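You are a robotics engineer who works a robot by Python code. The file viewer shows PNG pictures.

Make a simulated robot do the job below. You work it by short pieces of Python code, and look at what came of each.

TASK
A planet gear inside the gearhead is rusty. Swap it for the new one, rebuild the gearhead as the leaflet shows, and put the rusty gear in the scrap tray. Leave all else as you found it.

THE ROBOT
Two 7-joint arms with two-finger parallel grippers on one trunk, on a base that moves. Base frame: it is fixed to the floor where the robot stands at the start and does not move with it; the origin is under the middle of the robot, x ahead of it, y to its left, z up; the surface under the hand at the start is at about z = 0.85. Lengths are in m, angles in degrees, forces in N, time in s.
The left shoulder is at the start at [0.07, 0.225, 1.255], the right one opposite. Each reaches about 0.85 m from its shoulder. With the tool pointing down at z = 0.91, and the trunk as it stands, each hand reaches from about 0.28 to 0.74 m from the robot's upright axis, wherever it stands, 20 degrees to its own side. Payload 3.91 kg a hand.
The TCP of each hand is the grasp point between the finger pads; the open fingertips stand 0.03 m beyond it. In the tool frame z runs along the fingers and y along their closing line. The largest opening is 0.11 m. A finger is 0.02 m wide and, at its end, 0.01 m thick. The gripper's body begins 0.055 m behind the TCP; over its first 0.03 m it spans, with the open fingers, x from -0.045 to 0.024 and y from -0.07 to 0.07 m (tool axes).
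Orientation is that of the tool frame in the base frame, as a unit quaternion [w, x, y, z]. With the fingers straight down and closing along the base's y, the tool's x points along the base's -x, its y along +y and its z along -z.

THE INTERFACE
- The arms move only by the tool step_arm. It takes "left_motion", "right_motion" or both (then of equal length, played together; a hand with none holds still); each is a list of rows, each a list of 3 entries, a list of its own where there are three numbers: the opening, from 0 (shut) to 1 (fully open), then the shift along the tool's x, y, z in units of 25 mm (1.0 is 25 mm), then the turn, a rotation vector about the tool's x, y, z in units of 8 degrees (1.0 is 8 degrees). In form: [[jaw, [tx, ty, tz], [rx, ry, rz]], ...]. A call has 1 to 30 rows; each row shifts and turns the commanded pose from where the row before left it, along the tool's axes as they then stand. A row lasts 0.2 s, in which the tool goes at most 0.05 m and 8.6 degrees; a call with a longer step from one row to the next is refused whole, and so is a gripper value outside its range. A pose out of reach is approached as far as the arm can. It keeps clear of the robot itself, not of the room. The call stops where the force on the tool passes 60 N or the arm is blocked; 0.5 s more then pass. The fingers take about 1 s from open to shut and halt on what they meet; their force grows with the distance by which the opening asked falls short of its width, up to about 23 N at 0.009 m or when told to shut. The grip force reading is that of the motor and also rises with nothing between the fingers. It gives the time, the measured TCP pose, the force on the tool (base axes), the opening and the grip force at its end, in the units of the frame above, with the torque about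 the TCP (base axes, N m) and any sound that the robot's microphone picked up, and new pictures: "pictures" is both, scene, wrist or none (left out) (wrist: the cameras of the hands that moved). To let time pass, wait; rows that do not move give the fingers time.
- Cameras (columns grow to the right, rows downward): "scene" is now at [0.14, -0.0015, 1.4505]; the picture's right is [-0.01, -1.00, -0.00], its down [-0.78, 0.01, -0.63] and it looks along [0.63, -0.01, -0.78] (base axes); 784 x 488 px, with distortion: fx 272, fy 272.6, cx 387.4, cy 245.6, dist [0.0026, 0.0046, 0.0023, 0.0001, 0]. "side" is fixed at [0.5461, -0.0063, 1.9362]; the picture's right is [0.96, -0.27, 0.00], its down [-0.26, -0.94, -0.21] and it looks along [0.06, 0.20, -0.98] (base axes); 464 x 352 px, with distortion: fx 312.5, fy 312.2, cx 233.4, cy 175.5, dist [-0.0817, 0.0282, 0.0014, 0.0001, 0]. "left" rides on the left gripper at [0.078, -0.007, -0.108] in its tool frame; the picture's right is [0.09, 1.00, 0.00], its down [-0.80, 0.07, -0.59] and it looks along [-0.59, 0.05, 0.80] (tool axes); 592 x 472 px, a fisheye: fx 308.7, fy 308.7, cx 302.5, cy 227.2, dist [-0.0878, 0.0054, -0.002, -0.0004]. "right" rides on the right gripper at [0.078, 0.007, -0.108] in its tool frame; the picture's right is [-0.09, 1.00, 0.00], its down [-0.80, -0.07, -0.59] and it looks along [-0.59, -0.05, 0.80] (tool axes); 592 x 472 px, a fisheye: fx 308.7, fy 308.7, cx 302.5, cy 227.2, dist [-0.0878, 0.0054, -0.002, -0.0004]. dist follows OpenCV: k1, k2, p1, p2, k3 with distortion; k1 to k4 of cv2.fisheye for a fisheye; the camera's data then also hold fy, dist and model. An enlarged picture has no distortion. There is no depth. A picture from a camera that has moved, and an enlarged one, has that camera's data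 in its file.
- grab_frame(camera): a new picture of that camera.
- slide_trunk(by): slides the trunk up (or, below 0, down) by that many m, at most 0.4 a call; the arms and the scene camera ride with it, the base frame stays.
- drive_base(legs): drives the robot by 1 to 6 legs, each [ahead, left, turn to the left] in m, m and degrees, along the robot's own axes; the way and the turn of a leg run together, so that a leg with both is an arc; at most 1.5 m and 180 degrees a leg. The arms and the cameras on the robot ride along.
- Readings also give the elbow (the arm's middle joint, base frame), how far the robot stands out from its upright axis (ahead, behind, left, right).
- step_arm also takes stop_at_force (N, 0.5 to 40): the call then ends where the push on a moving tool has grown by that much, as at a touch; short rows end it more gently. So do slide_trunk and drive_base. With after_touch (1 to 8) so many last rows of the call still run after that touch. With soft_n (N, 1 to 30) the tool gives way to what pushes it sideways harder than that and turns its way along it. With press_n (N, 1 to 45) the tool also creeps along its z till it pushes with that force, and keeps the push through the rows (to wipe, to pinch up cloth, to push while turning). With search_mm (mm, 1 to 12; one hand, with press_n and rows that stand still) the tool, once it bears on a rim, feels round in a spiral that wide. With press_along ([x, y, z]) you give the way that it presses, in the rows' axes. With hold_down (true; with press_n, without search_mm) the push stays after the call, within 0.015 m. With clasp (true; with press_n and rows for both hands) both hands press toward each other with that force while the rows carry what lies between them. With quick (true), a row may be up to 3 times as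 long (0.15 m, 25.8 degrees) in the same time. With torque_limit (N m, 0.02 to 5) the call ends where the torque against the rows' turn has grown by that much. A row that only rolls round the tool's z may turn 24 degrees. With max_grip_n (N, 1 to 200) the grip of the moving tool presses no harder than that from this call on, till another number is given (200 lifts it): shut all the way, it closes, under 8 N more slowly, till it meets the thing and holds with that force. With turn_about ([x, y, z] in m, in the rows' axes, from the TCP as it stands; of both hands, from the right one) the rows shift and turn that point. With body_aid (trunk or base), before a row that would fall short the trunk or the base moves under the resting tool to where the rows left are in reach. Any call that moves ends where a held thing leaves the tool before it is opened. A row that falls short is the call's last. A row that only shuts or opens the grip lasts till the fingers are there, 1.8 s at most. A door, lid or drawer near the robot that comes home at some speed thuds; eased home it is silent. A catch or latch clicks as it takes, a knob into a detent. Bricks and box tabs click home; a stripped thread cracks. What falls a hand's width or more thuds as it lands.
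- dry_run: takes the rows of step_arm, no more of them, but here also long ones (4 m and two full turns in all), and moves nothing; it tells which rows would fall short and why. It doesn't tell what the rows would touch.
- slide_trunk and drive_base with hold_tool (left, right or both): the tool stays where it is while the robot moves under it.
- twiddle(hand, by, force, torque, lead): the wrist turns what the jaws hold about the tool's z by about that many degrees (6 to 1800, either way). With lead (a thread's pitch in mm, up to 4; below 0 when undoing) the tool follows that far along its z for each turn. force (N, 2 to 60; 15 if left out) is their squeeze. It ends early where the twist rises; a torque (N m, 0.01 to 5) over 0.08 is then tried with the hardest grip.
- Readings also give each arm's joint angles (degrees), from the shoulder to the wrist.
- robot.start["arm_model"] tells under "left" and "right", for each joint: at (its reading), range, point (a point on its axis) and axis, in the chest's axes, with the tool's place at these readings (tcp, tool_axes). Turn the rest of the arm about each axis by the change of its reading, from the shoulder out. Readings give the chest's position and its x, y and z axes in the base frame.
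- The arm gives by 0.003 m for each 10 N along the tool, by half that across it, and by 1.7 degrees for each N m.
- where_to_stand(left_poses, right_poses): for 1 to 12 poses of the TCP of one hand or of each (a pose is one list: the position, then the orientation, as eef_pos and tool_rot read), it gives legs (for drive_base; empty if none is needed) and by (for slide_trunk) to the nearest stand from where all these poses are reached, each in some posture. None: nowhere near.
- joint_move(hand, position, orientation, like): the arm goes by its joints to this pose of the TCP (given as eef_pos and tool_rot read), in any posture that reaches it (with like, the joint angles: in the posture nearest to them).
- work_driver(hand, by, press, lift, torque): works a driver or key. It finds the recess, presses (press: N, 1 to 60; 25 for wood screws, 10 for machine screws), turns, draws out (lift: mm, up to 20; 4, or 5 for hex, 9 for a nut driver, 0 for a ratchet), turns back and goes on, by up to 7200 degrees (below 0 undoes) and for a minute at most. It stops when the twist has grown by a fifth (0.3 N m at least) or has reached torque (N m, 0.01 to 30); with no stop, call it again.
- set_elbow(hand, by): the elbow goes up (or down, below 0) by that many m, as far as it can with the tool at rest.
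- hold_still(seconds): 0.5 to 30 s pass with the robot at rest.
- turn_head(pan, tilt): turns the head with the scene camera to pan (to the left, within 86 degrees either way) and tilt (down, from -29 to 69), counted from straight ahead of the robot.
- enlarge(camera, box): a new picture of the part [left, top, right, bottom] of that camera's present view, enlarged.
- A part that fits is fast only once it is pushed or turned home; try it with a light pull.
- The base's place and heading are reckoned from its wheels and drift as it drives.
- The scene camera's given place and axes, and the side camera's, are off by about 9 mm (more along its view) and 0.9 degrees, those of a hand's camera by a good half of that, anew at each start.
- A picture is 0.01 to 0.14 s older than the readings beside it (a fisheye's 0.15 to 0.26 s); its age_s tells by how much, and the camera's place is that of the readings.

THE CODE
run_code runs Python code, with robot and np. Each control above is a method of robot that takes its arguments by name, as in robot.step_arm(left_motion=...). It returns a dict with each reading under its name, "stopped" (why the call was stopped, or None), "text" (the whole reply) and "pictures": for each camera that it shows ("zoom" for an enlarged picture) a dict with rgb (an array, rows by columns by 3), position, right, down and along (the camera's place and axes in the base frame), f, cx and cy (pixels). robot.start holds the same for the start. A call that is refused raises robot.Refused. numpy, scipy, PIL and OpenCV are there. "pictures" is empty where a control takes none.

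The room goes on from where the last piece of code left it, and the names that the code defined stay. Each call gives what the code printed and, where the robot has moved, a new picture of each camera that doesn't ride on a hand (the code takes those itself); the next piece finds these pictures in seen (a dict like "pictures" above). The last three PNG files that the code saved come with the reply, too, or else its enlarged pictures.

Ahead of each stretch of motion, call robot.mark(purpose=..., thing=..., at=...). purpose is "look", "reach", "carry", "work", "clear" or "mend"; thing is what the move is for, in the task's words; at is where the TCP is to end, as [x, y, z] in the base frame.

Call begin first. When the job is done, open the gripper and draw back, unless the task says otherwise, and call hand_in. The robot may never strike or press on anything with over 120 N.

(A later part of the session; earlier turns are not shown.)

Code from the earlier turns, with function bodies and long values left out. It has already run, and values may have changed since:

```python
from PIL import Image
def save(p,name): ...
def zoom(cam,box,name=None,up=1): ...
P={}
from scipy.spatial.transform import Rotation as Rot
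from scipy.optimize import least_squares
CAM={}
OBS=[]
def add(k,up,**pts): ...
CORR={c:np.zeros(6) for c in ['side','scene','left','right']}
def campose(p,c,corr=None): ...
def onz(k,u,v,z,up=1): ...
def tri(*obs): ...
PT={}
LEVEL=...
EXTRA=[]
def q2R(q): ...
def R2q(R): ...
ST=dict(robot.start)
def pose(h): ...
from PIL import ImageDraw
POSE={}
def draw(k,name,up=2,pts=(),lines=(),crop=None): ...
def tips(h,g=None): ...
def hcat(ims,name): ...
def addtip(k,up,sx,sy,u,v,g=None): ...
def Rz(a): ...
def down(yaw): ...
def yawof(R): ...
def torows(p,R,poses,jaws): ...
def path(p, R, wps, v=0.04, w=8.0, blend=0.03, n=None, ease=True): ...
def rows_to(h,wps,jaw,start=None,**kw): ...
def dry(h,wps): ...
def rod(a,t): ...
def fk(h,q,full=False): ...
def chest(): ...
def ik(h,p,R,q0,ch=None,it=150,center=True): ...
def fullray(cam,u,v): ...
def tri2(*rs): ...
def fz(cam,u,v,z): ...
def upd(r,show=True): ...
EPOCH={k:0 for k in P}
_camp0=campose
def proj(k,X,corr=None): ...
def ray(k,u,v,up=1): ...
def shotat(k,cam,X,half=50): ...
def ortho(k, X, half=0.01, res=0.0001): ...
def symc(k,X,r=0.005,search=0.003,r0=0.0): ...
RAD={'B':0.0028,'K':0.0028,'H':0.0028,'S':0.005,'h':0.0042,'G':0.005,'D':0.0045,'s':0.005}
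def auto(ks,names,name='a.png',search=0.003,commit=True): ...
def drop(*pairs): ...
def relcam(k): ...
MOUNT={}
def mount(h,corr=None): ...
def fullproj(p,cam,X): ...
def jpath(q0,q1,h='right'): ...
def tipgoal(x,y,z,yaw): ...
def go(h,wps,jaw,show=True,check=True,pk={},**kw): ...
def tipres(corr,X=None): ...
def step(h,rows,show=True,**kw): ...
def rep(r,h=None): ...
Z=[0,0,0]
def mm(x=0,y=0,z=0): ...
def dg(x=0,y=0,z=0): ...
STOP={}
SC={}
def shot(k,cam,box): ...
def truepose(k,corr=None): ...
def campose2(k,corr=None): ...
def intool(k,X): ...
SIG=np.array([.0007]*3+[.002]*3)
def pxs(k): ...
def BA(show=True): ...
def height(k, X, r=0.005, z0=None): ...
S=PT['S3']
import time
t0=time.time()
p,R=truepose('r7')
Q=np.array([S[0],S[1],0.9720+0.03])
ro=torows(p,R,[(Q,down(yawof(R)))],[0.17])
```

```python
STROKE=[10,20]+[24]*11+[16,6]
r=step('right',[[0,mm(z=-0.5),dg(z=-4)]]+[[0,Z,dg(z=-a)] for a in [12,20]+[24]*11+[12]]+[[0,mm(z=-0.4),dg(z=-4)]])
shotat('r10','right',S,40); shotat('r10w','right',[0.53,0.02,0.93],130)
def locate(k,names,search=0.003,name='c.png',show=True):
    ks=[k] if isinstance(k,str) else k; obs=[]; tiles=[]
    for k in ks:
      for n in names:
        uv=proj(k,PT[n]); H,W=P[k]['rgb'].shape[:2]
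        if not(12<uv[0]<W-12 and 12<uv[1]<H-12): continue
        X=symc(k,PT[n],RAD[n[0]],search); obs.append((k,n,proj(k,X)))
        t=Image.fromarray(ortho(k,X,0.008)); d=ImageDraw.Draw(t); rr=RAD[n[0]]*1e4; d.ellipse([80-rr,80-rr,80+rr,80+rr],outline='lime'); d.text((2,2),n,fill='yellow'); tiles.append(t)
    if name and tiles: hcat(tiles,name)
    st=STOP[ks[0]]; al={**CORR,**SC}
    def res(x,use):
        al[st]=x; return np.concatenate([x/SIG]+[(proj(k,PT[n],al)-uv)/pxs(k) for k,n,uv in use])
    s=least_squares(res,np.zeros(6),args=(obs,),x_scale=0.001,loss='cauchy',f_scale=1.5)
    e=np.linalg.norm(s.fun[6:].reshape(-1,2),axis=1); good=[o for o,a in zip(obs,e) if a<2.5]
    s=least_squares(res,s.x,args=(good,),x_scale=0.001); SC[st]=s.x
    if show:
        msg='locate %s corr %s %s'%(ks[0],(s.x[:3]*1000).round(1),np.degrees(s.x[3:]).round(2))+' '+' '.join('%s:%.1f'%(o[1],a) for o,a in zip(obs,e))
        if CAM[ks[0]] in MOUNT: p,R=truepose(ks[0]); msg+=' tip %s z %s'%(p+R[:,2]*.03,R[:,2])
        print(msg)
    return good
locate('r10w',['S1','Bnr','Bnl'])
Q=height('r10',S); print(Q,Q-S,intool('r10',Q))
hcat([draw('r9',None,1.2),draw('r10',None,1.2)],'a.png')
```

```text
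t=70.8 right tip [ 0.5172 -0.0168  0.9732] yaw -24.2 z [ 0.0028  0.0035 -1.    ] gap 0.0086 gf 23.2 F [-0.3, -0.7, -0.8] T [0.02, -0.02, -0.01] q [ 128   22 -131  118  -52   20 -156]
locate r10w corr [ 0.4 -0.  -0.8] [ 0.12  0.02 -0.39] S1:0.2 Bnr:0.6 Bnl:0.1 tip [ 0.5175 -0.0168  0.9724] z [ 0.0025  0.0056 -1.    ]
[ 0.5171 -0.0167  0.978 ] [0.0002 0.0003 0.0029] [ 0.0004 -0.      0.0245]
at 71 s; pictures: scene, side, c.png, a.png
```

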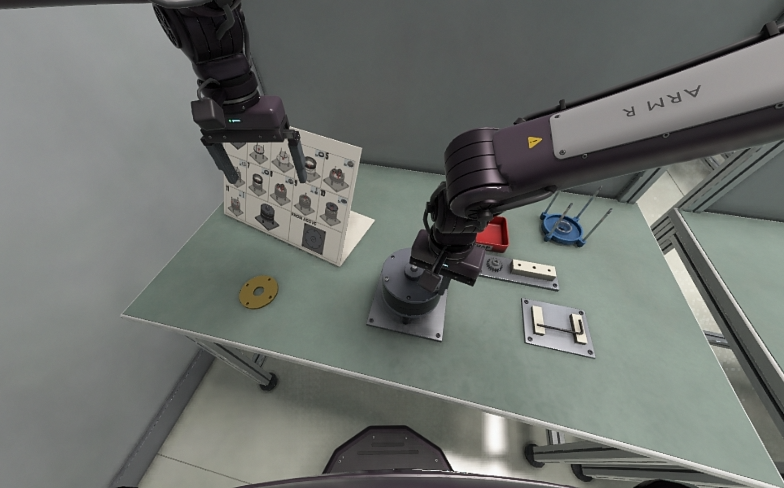

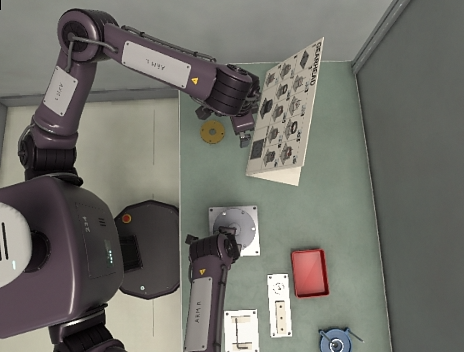

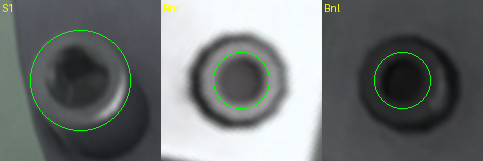

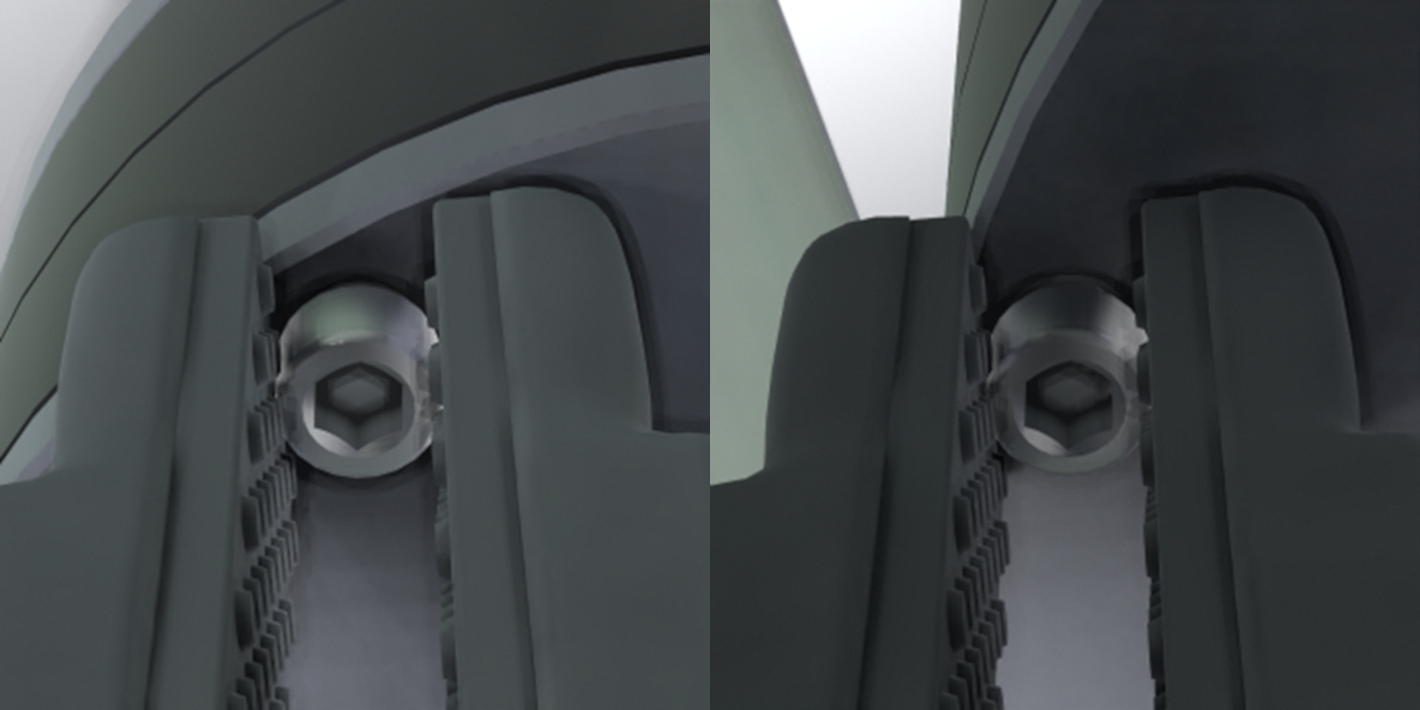

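```python
def back(h,deg,jaw=0.17,dz=0,xy=(0,0)):
    # open, and roll back
    sg=np.sign(deg); a=abs(deg); seq=[8,18]; rest=a-8-18-16-6; n=int(np.ceil(rest/24)); seq=seq+[rest/n]*n+[16,6]
    return [[jaw,Z,Z],[jaw,mm(xy[0],xy[1],dz),dg(z=sg*2)]]+[[jaw,Z,dg(z=sg*(x-(2 if i==0 else 0)))] for i,x in enumerate(seq)]
def stroke(deg,dz0,dz1):
    sg=np.sign(deg); a=abs(deg); rest=a-4-12-20-14-4; n=int(np.ceil(rest/24))
    return [[0,mm(z=dz0),dg(z=sg*4)]]+[[0,Z,dg(z=sg*x)] for x in [12,20]+[rest/n]*n+[14]]+[[0,mm(z=dz1),dg(z=sg*4)]]
def meanF(h='right'): return np.array(ST[h+'_mean force'])
def undo(maxn,pull0,turned,first_back=True,deg=316):
    pull=pull0
    for i in range(maxn):
        if i or first_back:
            r=step('right',back('right',deg,dz=pull),show=False)
            if r['stopped']: rep(r); return turned
        pull=1.3
        r=step('right',[[0,Z,Z]]+stroke(-deg,-0.8,-(deg/360+pull-0.8))+[[0,Z,Z]]*3,show=False)
        turned+=deg; p,R=pose('right')
        print(turned,'tip',p+R[:,2]*.03,'F',meanF(),'gap',ST['right_finger_gap'],'T',ST['right_wrist_torque'],np.round(ST['right_joint angles']))
        if r['stopped']: rep(r); return turned
        if meanF()[2]>-1.5: print('free?'); break
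    return turned
TURN={'S3':undo(4,0,1056)}
shotat('r11','right',S,40); shotat('r11w','right',[0.53,0.02,0.93],130)
locate('r11w',['S1','Bnr','Bnl'],name=None)
Q=height('r11',S,z0=pose('right')[0][2]-0.0245); print(Q,Q-S,intool('r11',Q)); draw('r11','a.png',1.2)
```

```text
1372 tip [ 0.5171 -0.0164  0.9749] F [-1.12  1.88 -4.72] gap 0.0086 T [0.06, 0.03, 0.01] [ 129.   22. -132.  119.  -52.   20. -155.]
1688 tip [ 0.5182 -0.017   0.9748] F [-0.38  1.74 -0.98] gap 0.0089 T [0.06, 0.03, 0.02] [ 128.   22. -131.  118.  -52.   20. -155.]
free?
locate r11w corr [-1.1  0.5 -0.1] [0.02 0.06 0.02] S1:0.0 Bnr:0.2 Bnl:0.1 tip [ 0.5171 -0.0165  0.9747] z [ 0.0037  0.0034 -1.    ]
[ 0.5172 -0.0166  0.9784] [0.0002 0.0004 0.0034] [-0.0001 -0.      0.0263]
at 89 s; pictures: scene, side, a.png
```

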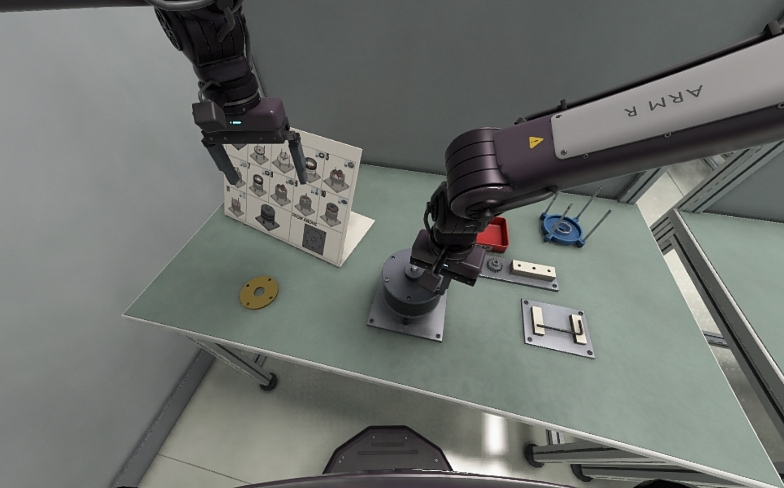

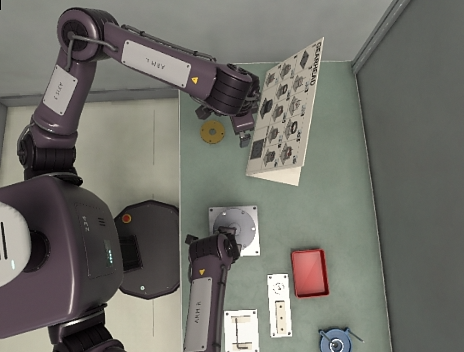

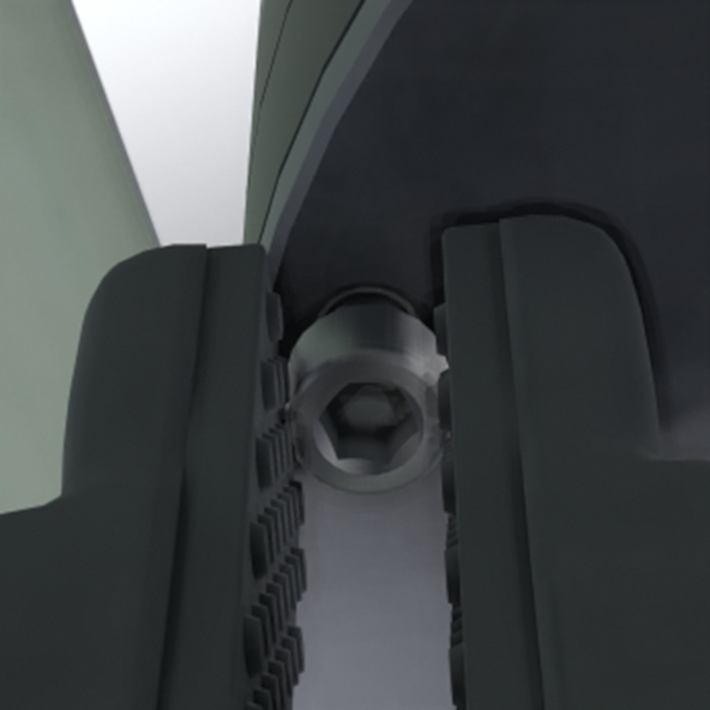

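```python
r=step('right',[[0,mm(z=-0.7),Z]]*3+[[0,Z,Z]]*3,stop_at_force=5)
shotat('r12','right',S,40); shotat('r12w','right',[0.53,0.02,0.93],130)
locate('r12w',['S1','Bnr','Bnl'],name=None)
Q=height('r12',S,z0=pose('right')[0][2]-0.026); print(Q,Q-S,intool('r12',Q)); hcat([draw('r11',None,1.2),draw('r12',None,1.2)],'a.png')
```

```text
t=90.5 right tip [ 0.5183 -0.017   0.9749] yaw -24.6 z [ 0.0043  0.0011 -1.    ] gap 0.0089 gf 23.1 F [-0.9, 0.2, -1.4] T [0.0, -0.01, -0.03] q [ 128   22 -131  118  -53   20 -155]
  > stopped in row 4 (right hand): the force on the tool changed by as much as was asked; the commanded pose now lies on the row's line, as far along as the tool got
locate r12w corr [-1.   0.4 -0.2] [ 0.06  0.07 -0.05] S1:0.2 Bnr:0.9 Bnl:0.2 tip [ 0.5173 -0.0165  0.9748] z [ 0.003   0.0022 -1.    ]
[ 0.5172 -0.0165  0.9787] [0.0002 0.0004 0.0036] [ 0.0001 -0.      0.0261]
at 90 s; pictures: scene, side, a.png
```

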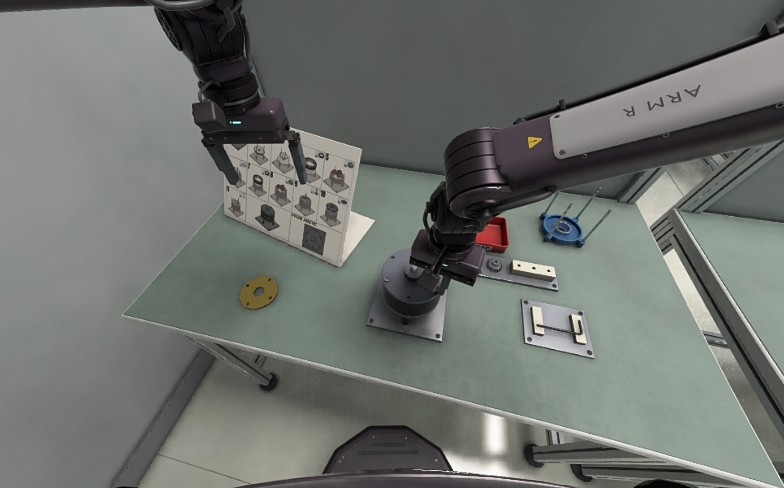

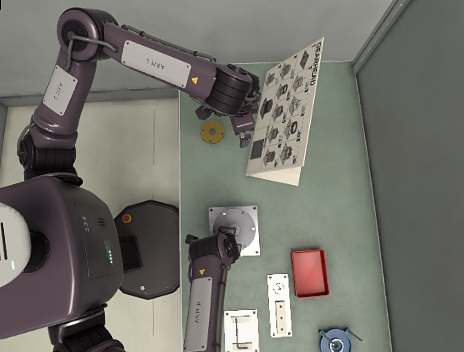

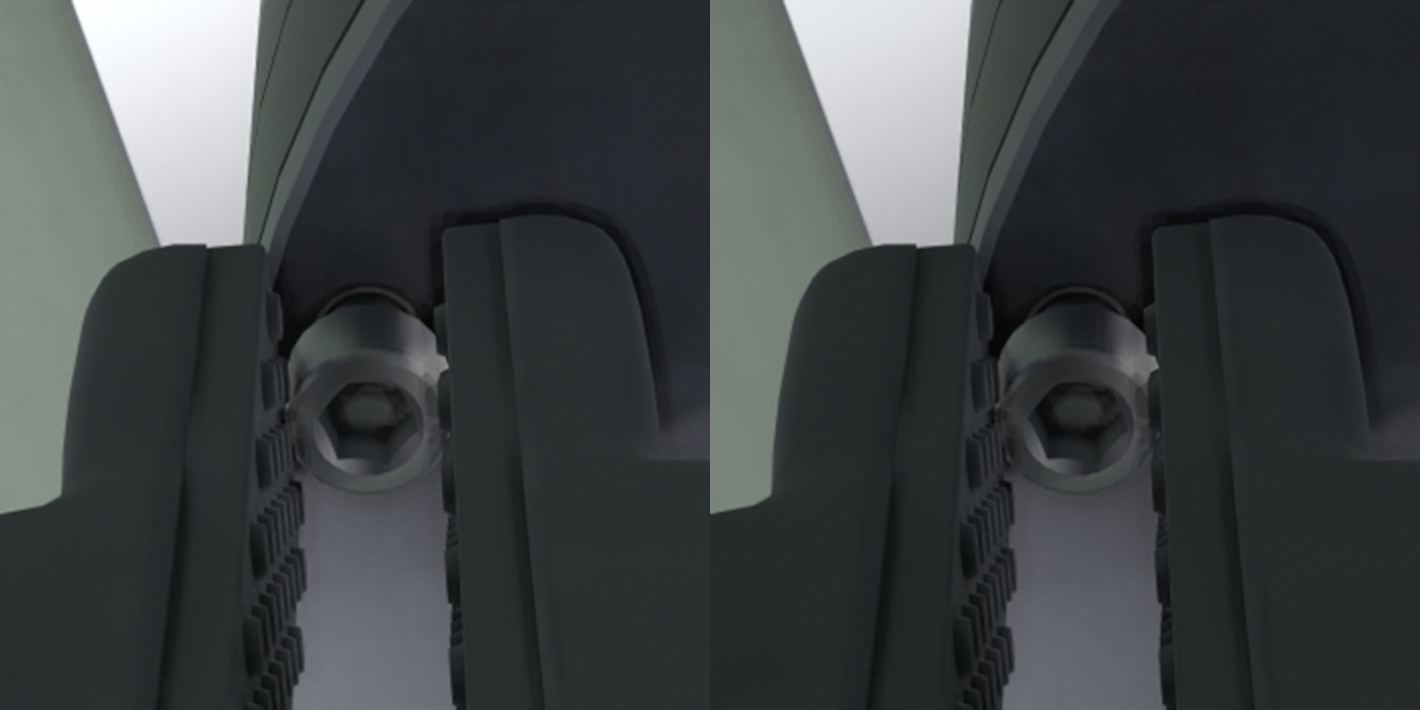

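```python
def undo(maxn,dz0,turned,first_back=True,deg=316,test_from=0):
    dz=dz0
    for i in range(maxn):
        if i or first_back:
            r=step('right',back('right',deg,dz=dz),show=False)
            if r['stopped']: rep(r); return turned,False
        turned+=deg; test=turned>=test_from; pull=1.5*test
        r=step('right',[[0,Z,Z]]+stroke(-deg,-0.4,-(deg/360-0.4))+([[0,mm(z=-pull),Z]]+[[0,Z,Z]]*3 if test else []),show=False)
        dz=pull+deg/360*0.6; p,R=pose('right')
        print(turned,'tip',p+R[:,2]*.03,'F',meanF() if test else ST['right_ft_force'],'gap',ST['right_finger_gap'],'T',ST['right_wrist_torque'],np.round(ST['right_joint angles']))
        if r['stopped']: rep(r); return turned,False
        if test and meanF()[2]>-1.5: print('free?'); return turned,True
    return turned,False
TURN['S3'],free=undo(4,2.8,TURN['S3'])
def chk(n,lm,k='rr'):
    S=PT[n]; shotat(k,'right',pose('right')[0]+[0,0,-0.022],45); shotat(k+'w','right',[0.5*(S[0]+.557),0.5*(S[1]+.026),0.93],130)
    locate(k+'w',lm,name=None)
    Q=height(k,S,z0=pose('right')[0][2]-0.022); print('head',Q,Q-S,intool(k,Q)); draw(k,'a.png',1.2)
chk('S3',['S1','Bnr','Bnl'])
```

```text
2004 tip [ 0.5171 -0.0169  0.9746] F [ 1.23 -0.89 -0.43] gap 0.0087 T [-0.05, -0.04, 0.06] [ 129.   21. -132.  118.  -51.   20. -155.]
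free?
locate rrw corr [-0.5  0.6 -0.7] [-0.02 -0.01  0.  ] S1:0.3 Bnr:0.4 Bnl:0.4 tip [ 0.5166 -0.0163  0.9739] z [ 0.0026  0.0012 -1.    ]
head [ 0.5171 -0.0167  0.98  ] [0.0002 0.0003 0.005 ] [-0.0006 -0.0001  0.0239]
at 100 s; pictures: scene, side, a.png
```

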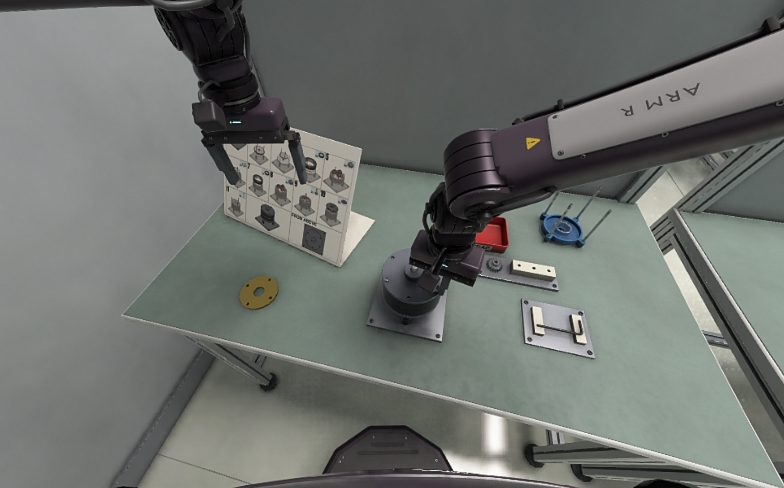

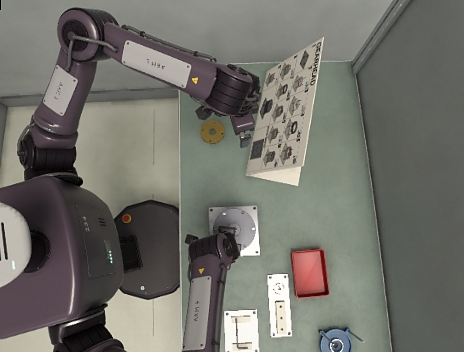

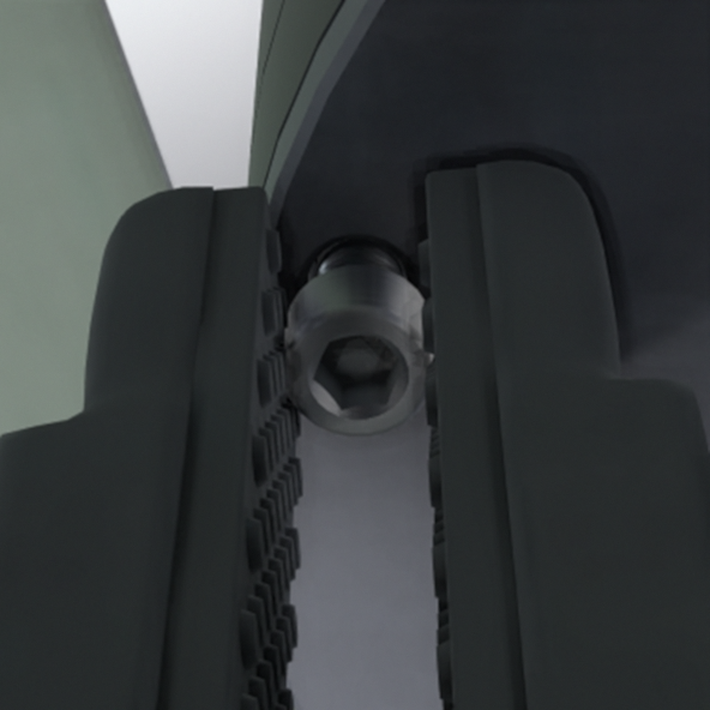

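```python
r=step('right',[[0,mm(z=-1.0),Z]]*3+[[0,mm(z=-2.0),Z]]*3,stop_at_force=4)
chk('S3',['S1','Bnr','Bnl'])
```

```text
t=101.6 right tip [ 0.5175 -0.0157  0.984 ] yaw -24.6 z [ 0.0043  0.0011 -1.    ] gap 0.0087 gf 22.8 F [0.8, 0.5, -0.3] T [0.03, 0.02, -0.02] q [ 130   22 -131  119  -52   22 -155]
locate rrw corr [-0.4 -0.5 -1.7] [-0.04 -0.01  0.02] S1:0.1 Bnr:0.4 Bnl:0.6 tip [ 0.5171 -0.0162  0.9823] z [ 0.0045  0.0003 -1.    ]
head [ 0.5173 -0.0164  0.9892] [0.0003 0.0006 0.0141] [-0.0002 -0.0001  0.0232]
at 102 s; pictures: scene, side, a.png
```

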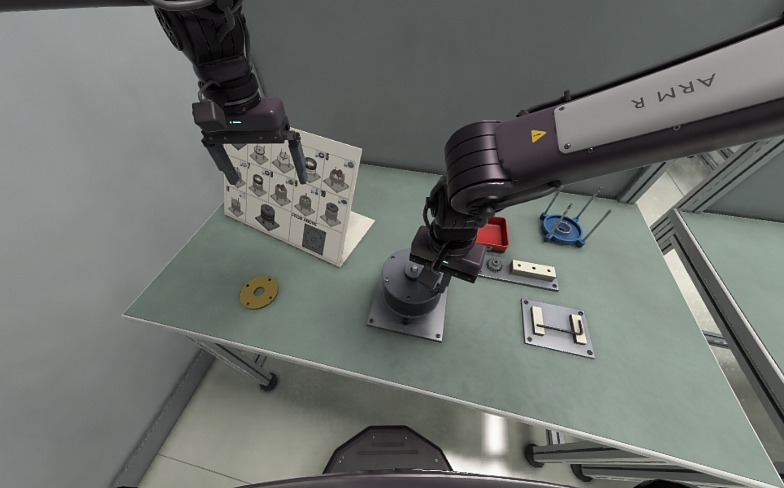

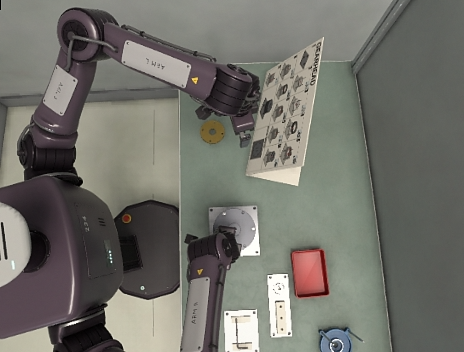

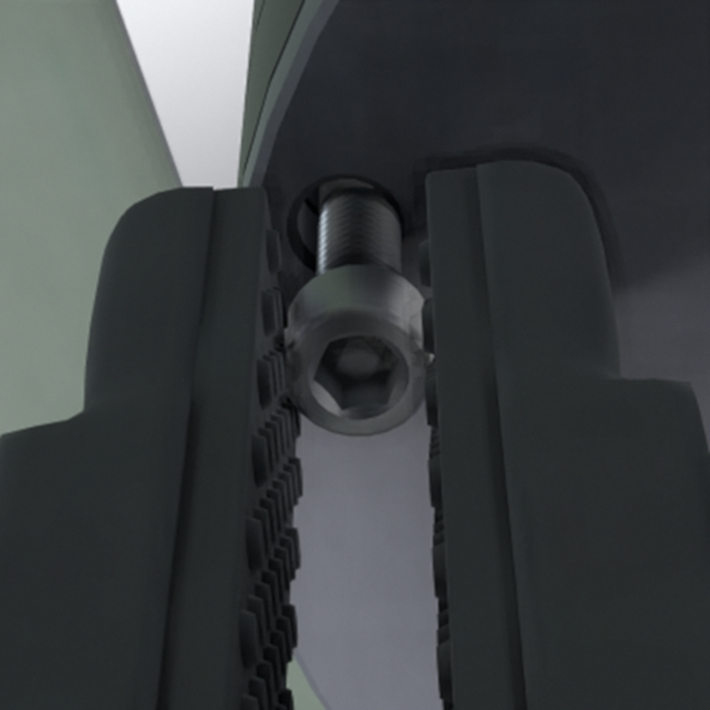

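```python
robot.mark(purpose='carry',thing='cover screw to the screw holder',at=[0.6175,-0.318,0.95])
p,R=truepose('rr'); 
r=go('right',[(pose('right')[0]+[0,0,0.072],None)],0,pk=dict(v=0.015))
p,R=pose('right'); X=p+R[:,2]*0.06
shotat('s1r','right',X,70); shotat('s1l','left',X,40); shotat('s1s','scene',X,65)
draw('s1r','a.png',1.5); draw('s1l','b.png',1.5); draw('s1s','c.png',1.5)
```

```text
t=103.3 right tip [ 0.5184 -0.0163  1.0567] yaw -24.5 z [ 0.002  -0.0004 -1.    ] gap 0.0087 gf 23.1 F [-0.1, 0.1, -1.4] T [0.0, 0.01, 0.03] q [ 139   25 -127  119  -57   32 -156]
at 103 s; pictures: scene, side, a.png, b.png, c.png
```

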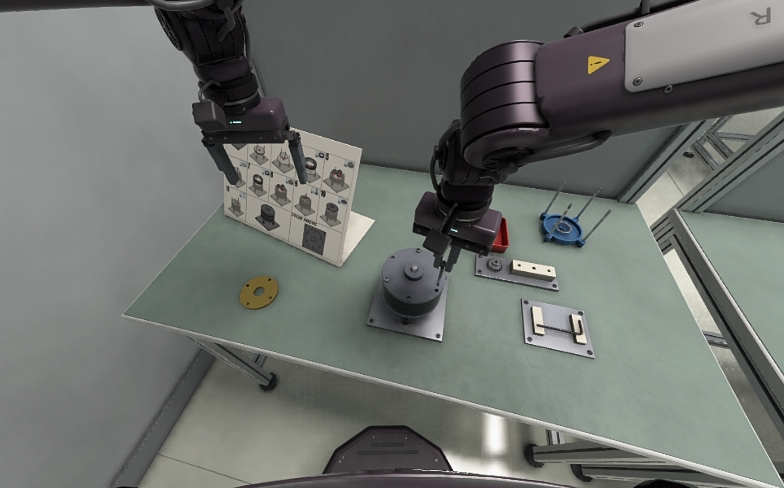

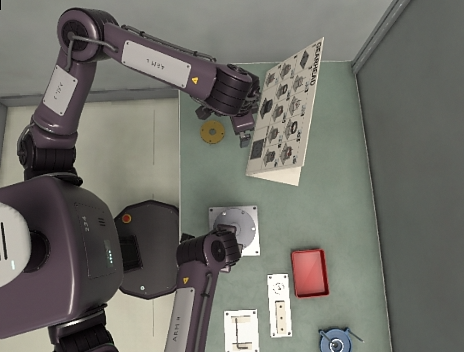

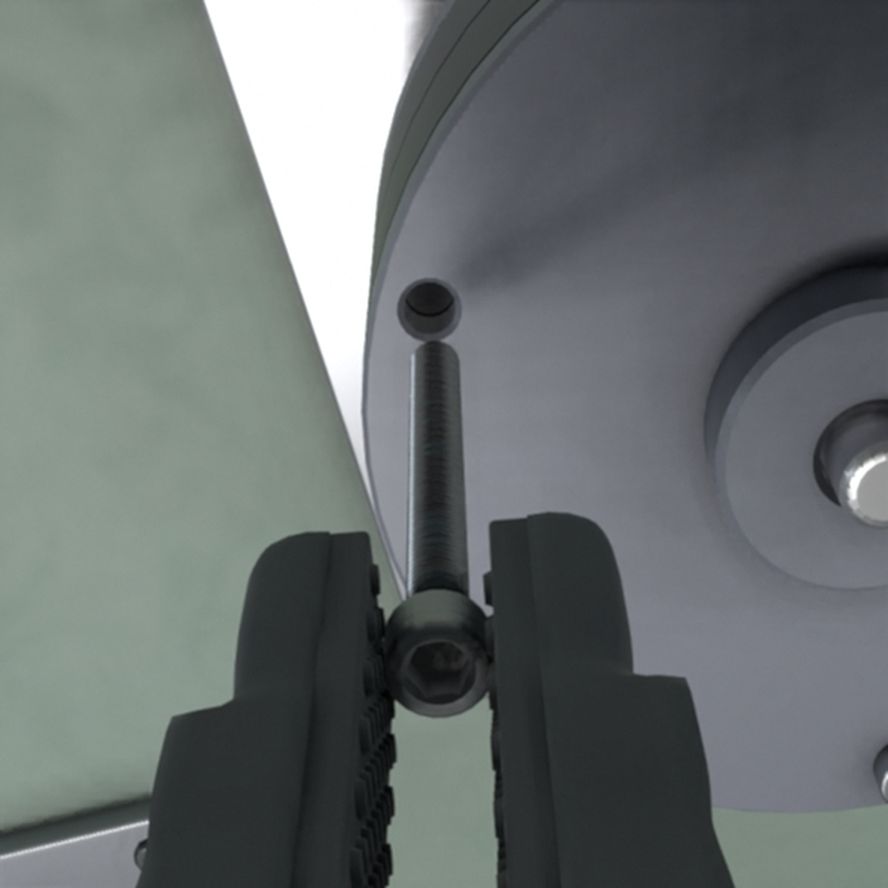

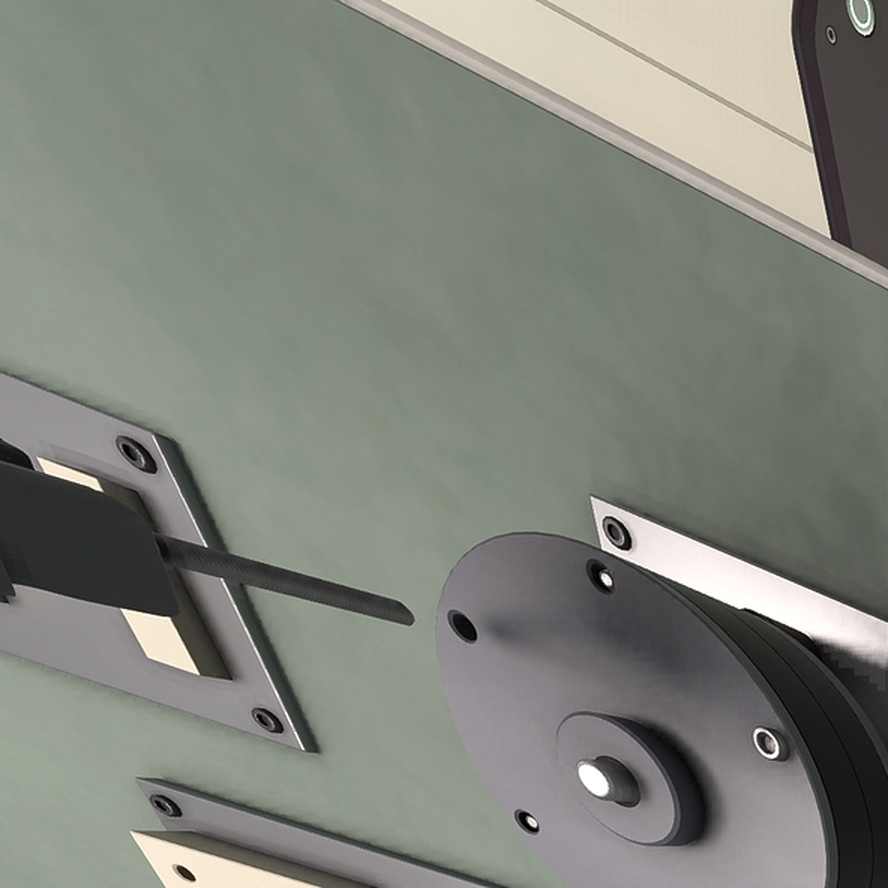

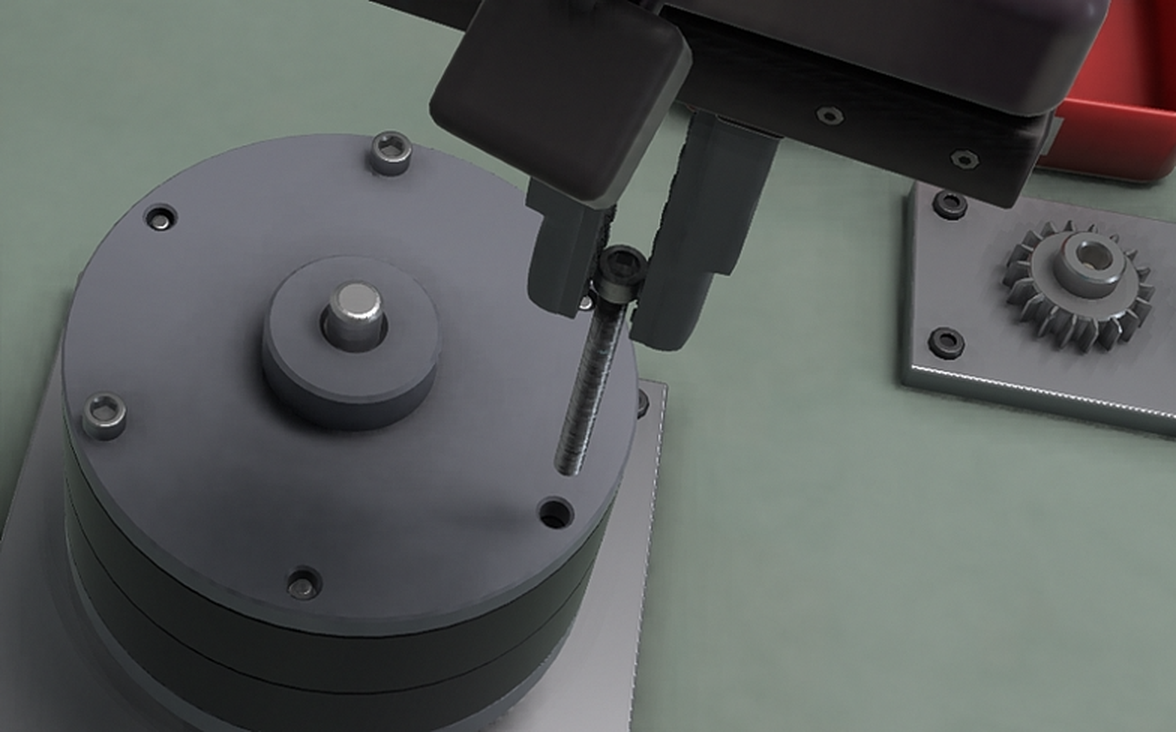

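```python
shotat('s1w','right',[0.53,0.02,0.93],130); locate('s1w',['S1','Bnr','Bnl'],name=None)
shotat('s1sw','scene',[0.56,-0.06,0.9],110); locate('s1sw',['S1','S2','Bnl','Bnr','Hnl','Hfl'],name=None)
shotat('s1lw','left',[0.56,0.026,0.93],60); locate('s1lw',['S1','S2','Bnl','Bfl','Bnr','Kfl','Hnl'],name=None)
X=tri(('s1r',434,360,1.5),('s1l',401,611,1.5),('s1s',568,462,1.5)); print(X,intool('s1r',X))
def circ(c,r,n=40,R=None):
    a=np.linspace(0,2*np.pi,n+1); L=np.stack([r*np.cos(a),r*np.sin(a),0*a],1)
    return np.array(c)+(L if R is None else L@R.T)
p,R=truepose('s1r'); Ls=[circ(X,0.003),circ(p+R@[0,0,0.0235],0.005),circ(p+R@[0,0,0.0295],0.005),circ(np.r_[PT['S3'][:2],0.969],0.0045)]
hcat([draw('s1r',None,2,lines=Ls,crop=(400,300,800,1000)),draw('s1l',None,2,lines=Ls,crop=(200,500,700,1000)),draw('s1s',None,2,lines=Ls,crop=(600,250,950,800))],'a.png')
for yaw in (-25,-60,-100,-150):
    print(yaw,dry('right',[tipgoal(0.57,-0.2,1.05,yaw),tipgoal(*PT['h3'][:2],0.97,yaw),tipgoal(*PT['h3'][:2],0.91,yaw)])['text'])
```

```text
locate s1w corr [-1.   0.5 -1.1] [0.05 0.03 0.  ] S1:0.5 Bnr:0.9 Bnl:0.2 tip [ 0.5174 -0.0158  1.0556] z [ 0.0014  0.0005 -1.    ]
locate s1sw corr [-0.1 -0.   0.2] [0.01 0.03 0.02] S1:0.3 S2:0.8 Bnl:0.7 Bnr:0.3 Hnl:0.2 Hfl:0.2
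locate s1lw corr [-0.9  0.4  0.4] [ 0.01  0.02 -0.06] S1:0.5 S2:0.6 Bnl:0.9 Bfl:0.8 Bnr:0.2 Kfl:0.5 Hnl:0.4 tip [0.6411 0.2858 1.1412] z [-0.0044  0.0002 -1.    ]
[ 0.5178 -0.0167  0.9887] [-0.0007 -0.0007  0.0969]
-25 right hand would fall short: row 1, 2, 3 (row 1: joint 3, 7 at its end (1 is at the shoulder); short by 0.083 m and 0.0 degrees; another posture of the arm reaches the last pose; with body_aid the robot looks for a place from which the rows are in reach)
-60 right hand would fall short: row 2, 3 (row 2: joint 3, 7 at its end (1 is at the shoulder); short by 0.04 m and 0.0 degrees; another posture of the arm reaches the last pose; with body_aid the robot looks for a place from which the rows are in reach)
-100 every row is in reach
-150 every row is in reach
at 103 s; pictures: scene, side, a.png
```

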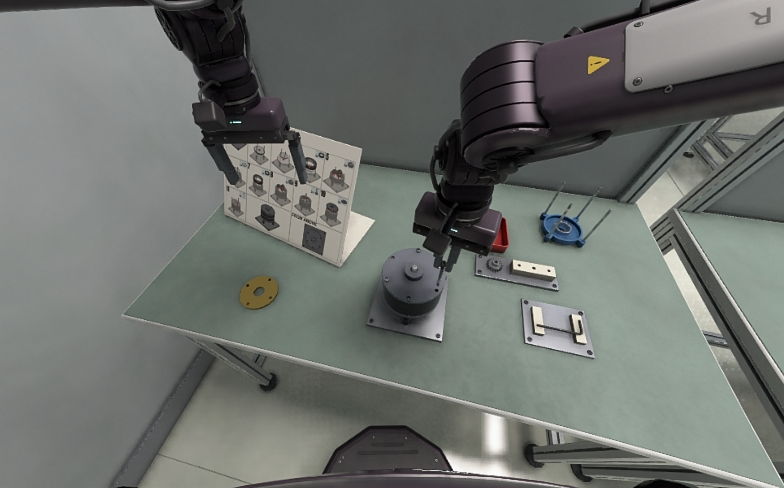

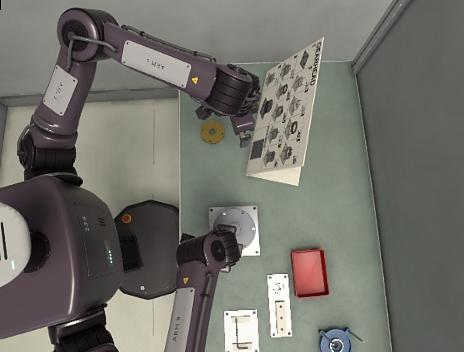

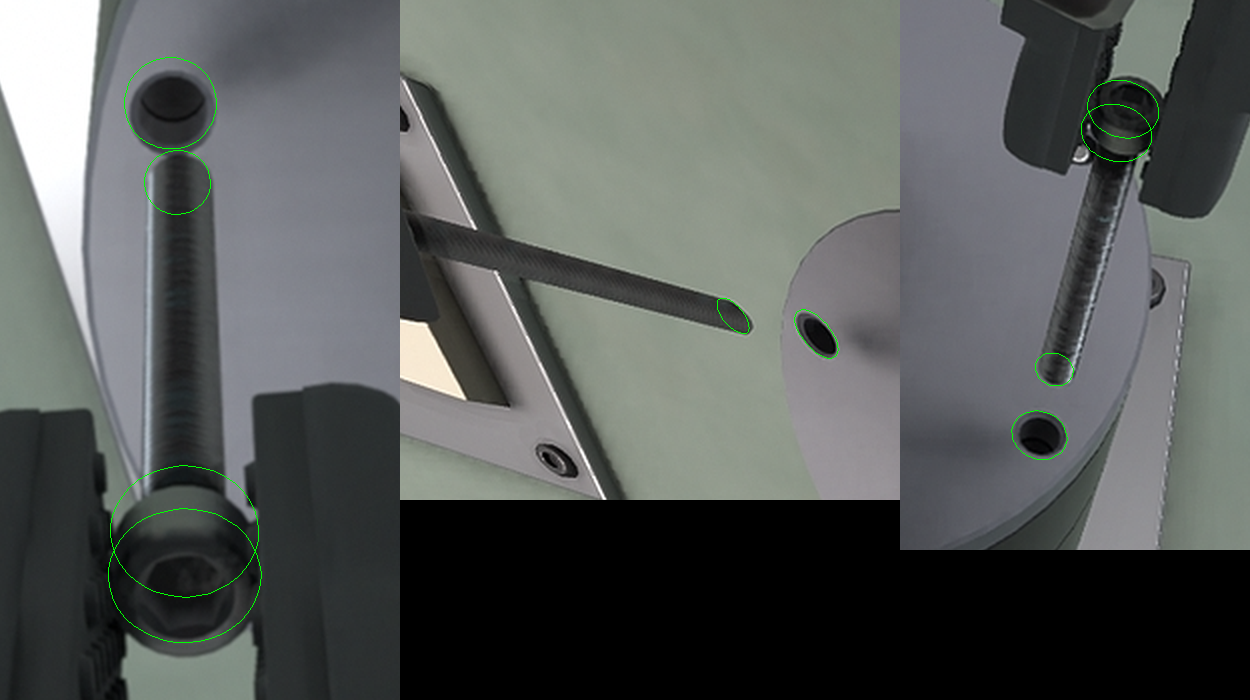

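```python
YH=-103.6
def cur(h='right'):
    p,R=pose(h); x=SC.get((h,)+tuple(np.round(p,4)),np.zeros(6)); return p+x[:3],Rot.from_rotvec(x[3:]).as_matrix()@R
def rows_to(h,wps,jaw,start=None,**kw):
    p,R=cur(h) if start is None else start
    ps=path(p,R,wps,**kw)
    return torows(p,R,ps,[jaw]*len(ps) if np.isscalar(jaw) else np.interp(np.arange(1,len(ps)+1)/len(ps),jaw[0],jaw[1]))
H=PT['h3']
r=go('right',[tipgoal(0.56,-0.15,1.055,-65),tipgoal(H[0],H[1],0.99,YH),tipgoal(H[0],H[1],0.957,YH)],0,pk=dict(v=0.035))
p,R=pose('right'); X=p+R[:,2]*0.097
shotat('s2r','right',X,45); shotat('s2w','right',[0.6,-0.26,0.87],120); shotat('s2s','scene',X+[0,0,.02],65)
auto(['s2w'],['Hnl','Hfl','Hnr','Hfr','Kfl','Kfr','h1','h2','G'],commit=False)
hcat([draw('s2r',None,1.2),draw('s2s',None,1.2)],'b.png'); draw('s2w','c.png',1.5)
```

```text
t=107.2 right tip [ 0.6163 -0.3192  0.9548] yaw -103.6 z [-0.0002  0.01   -0.9999] gap 0.0087 gf 23.3 F [0.3, 0.0, 0.1] T [0.0, 0.0, 0.01] q [ 119   56 -134   87  -71   16 -139]
at 107 s; pictures: scene, side, a.png, b.png, c.png
```

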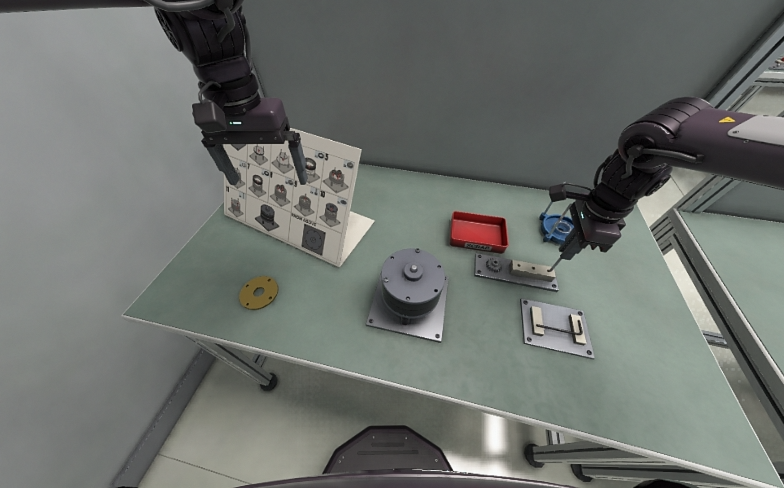

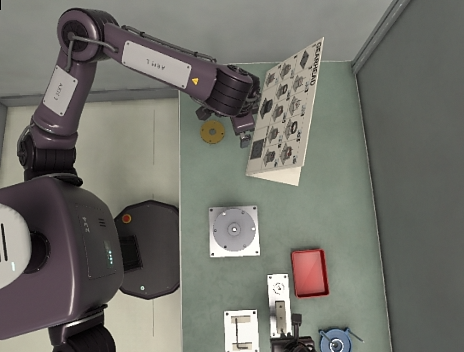

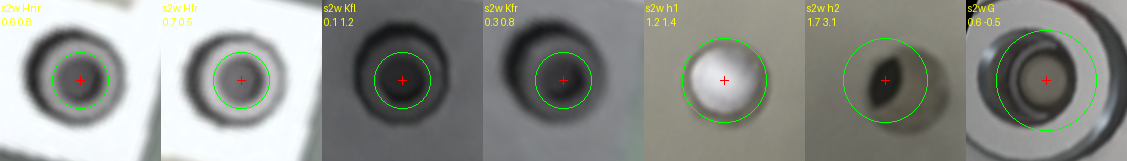

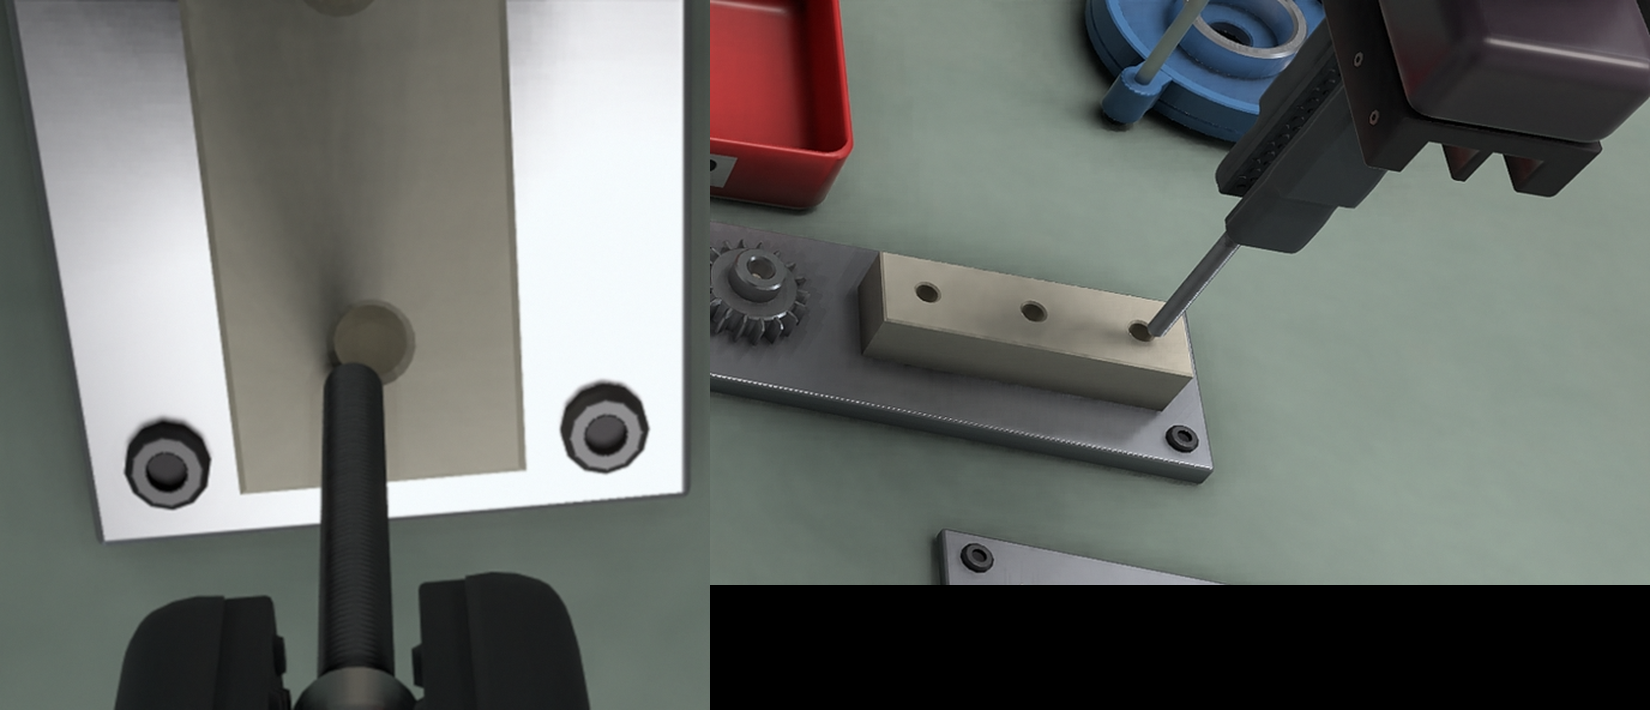

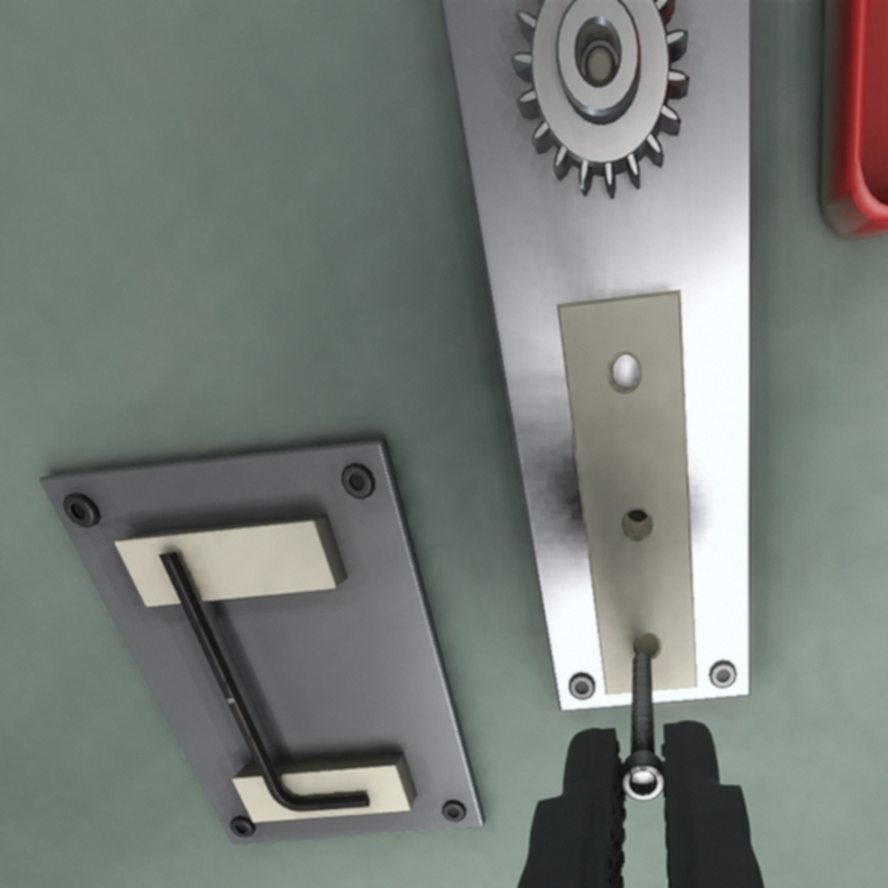

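```python
auto(['s2w'],['Hnr','Hfr','Kfl','Kfr','Knl'],name='c.png'); auto(['s2s'],['Hnr','Kfl'],name='b.png')
OBS[:]=[o for o in OBS if not(o[1][0]=='h' and o[0] in('r_key','l_hold','sc_key'))]
add('s2r',1.2,h3=(373,342)); add('s2w',1.5,h1=(625,371),h2=(637,524)); add('s2s',1.2,h1=(218,292),h2=(324,311),h3=(431,330))
BA(show=False); print({n:PT[n] for n in('h1','h2','h3','G','S1','S2','S3')}); print(SC[STOP['s2r']])
X=tri(('s2r',353,392,1.2),('s2s',446,330,1.2)); print(X,intool('s2r',X),intool('s2r',PT['h3']))
p,R=truepose('s2r'); print(R[:,2])
Ls=[circ(X,0.003),circ(PT['h3'],0.0042),circ(PT['h2'],0.0042)]
hcat([draw('s2r',None,2,lines=Ls,crop=(400,300,800,1000)),draw('s2s',None,3,lines=Ls,crop=(700,500,1400,1000))],'a.png')
```

```text
{'h1': array([ 0.6345, -0.2493,  0.8831]), 'h2': array([ 0.6262, -0.2834,  0.8831]), 'h3': array([ 0.6182, -0.3173,  0.8831]), 'G': array([ 0.647 , -0.1962,  0.8811]), 'S1': array([0.5409, 0.0813, 0.9753]), 'S2': array([0.6139, 0.0117, 0.9753]), 'S3': array([ 0.5171, -0.0168,  0.9753])}
[-0.0004 -0.0005 -0.0006 -0.0008 -0.0002 -0.0002]
[ 0.6154 -0.3197  0.8872] [-0.0007 -0.0004  0.097 ] [0.0022 0.0018 0.1011]
[-0.      0.0092 -1.    ]
at 107 s; pictures: c.png, b.png, a.png
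```

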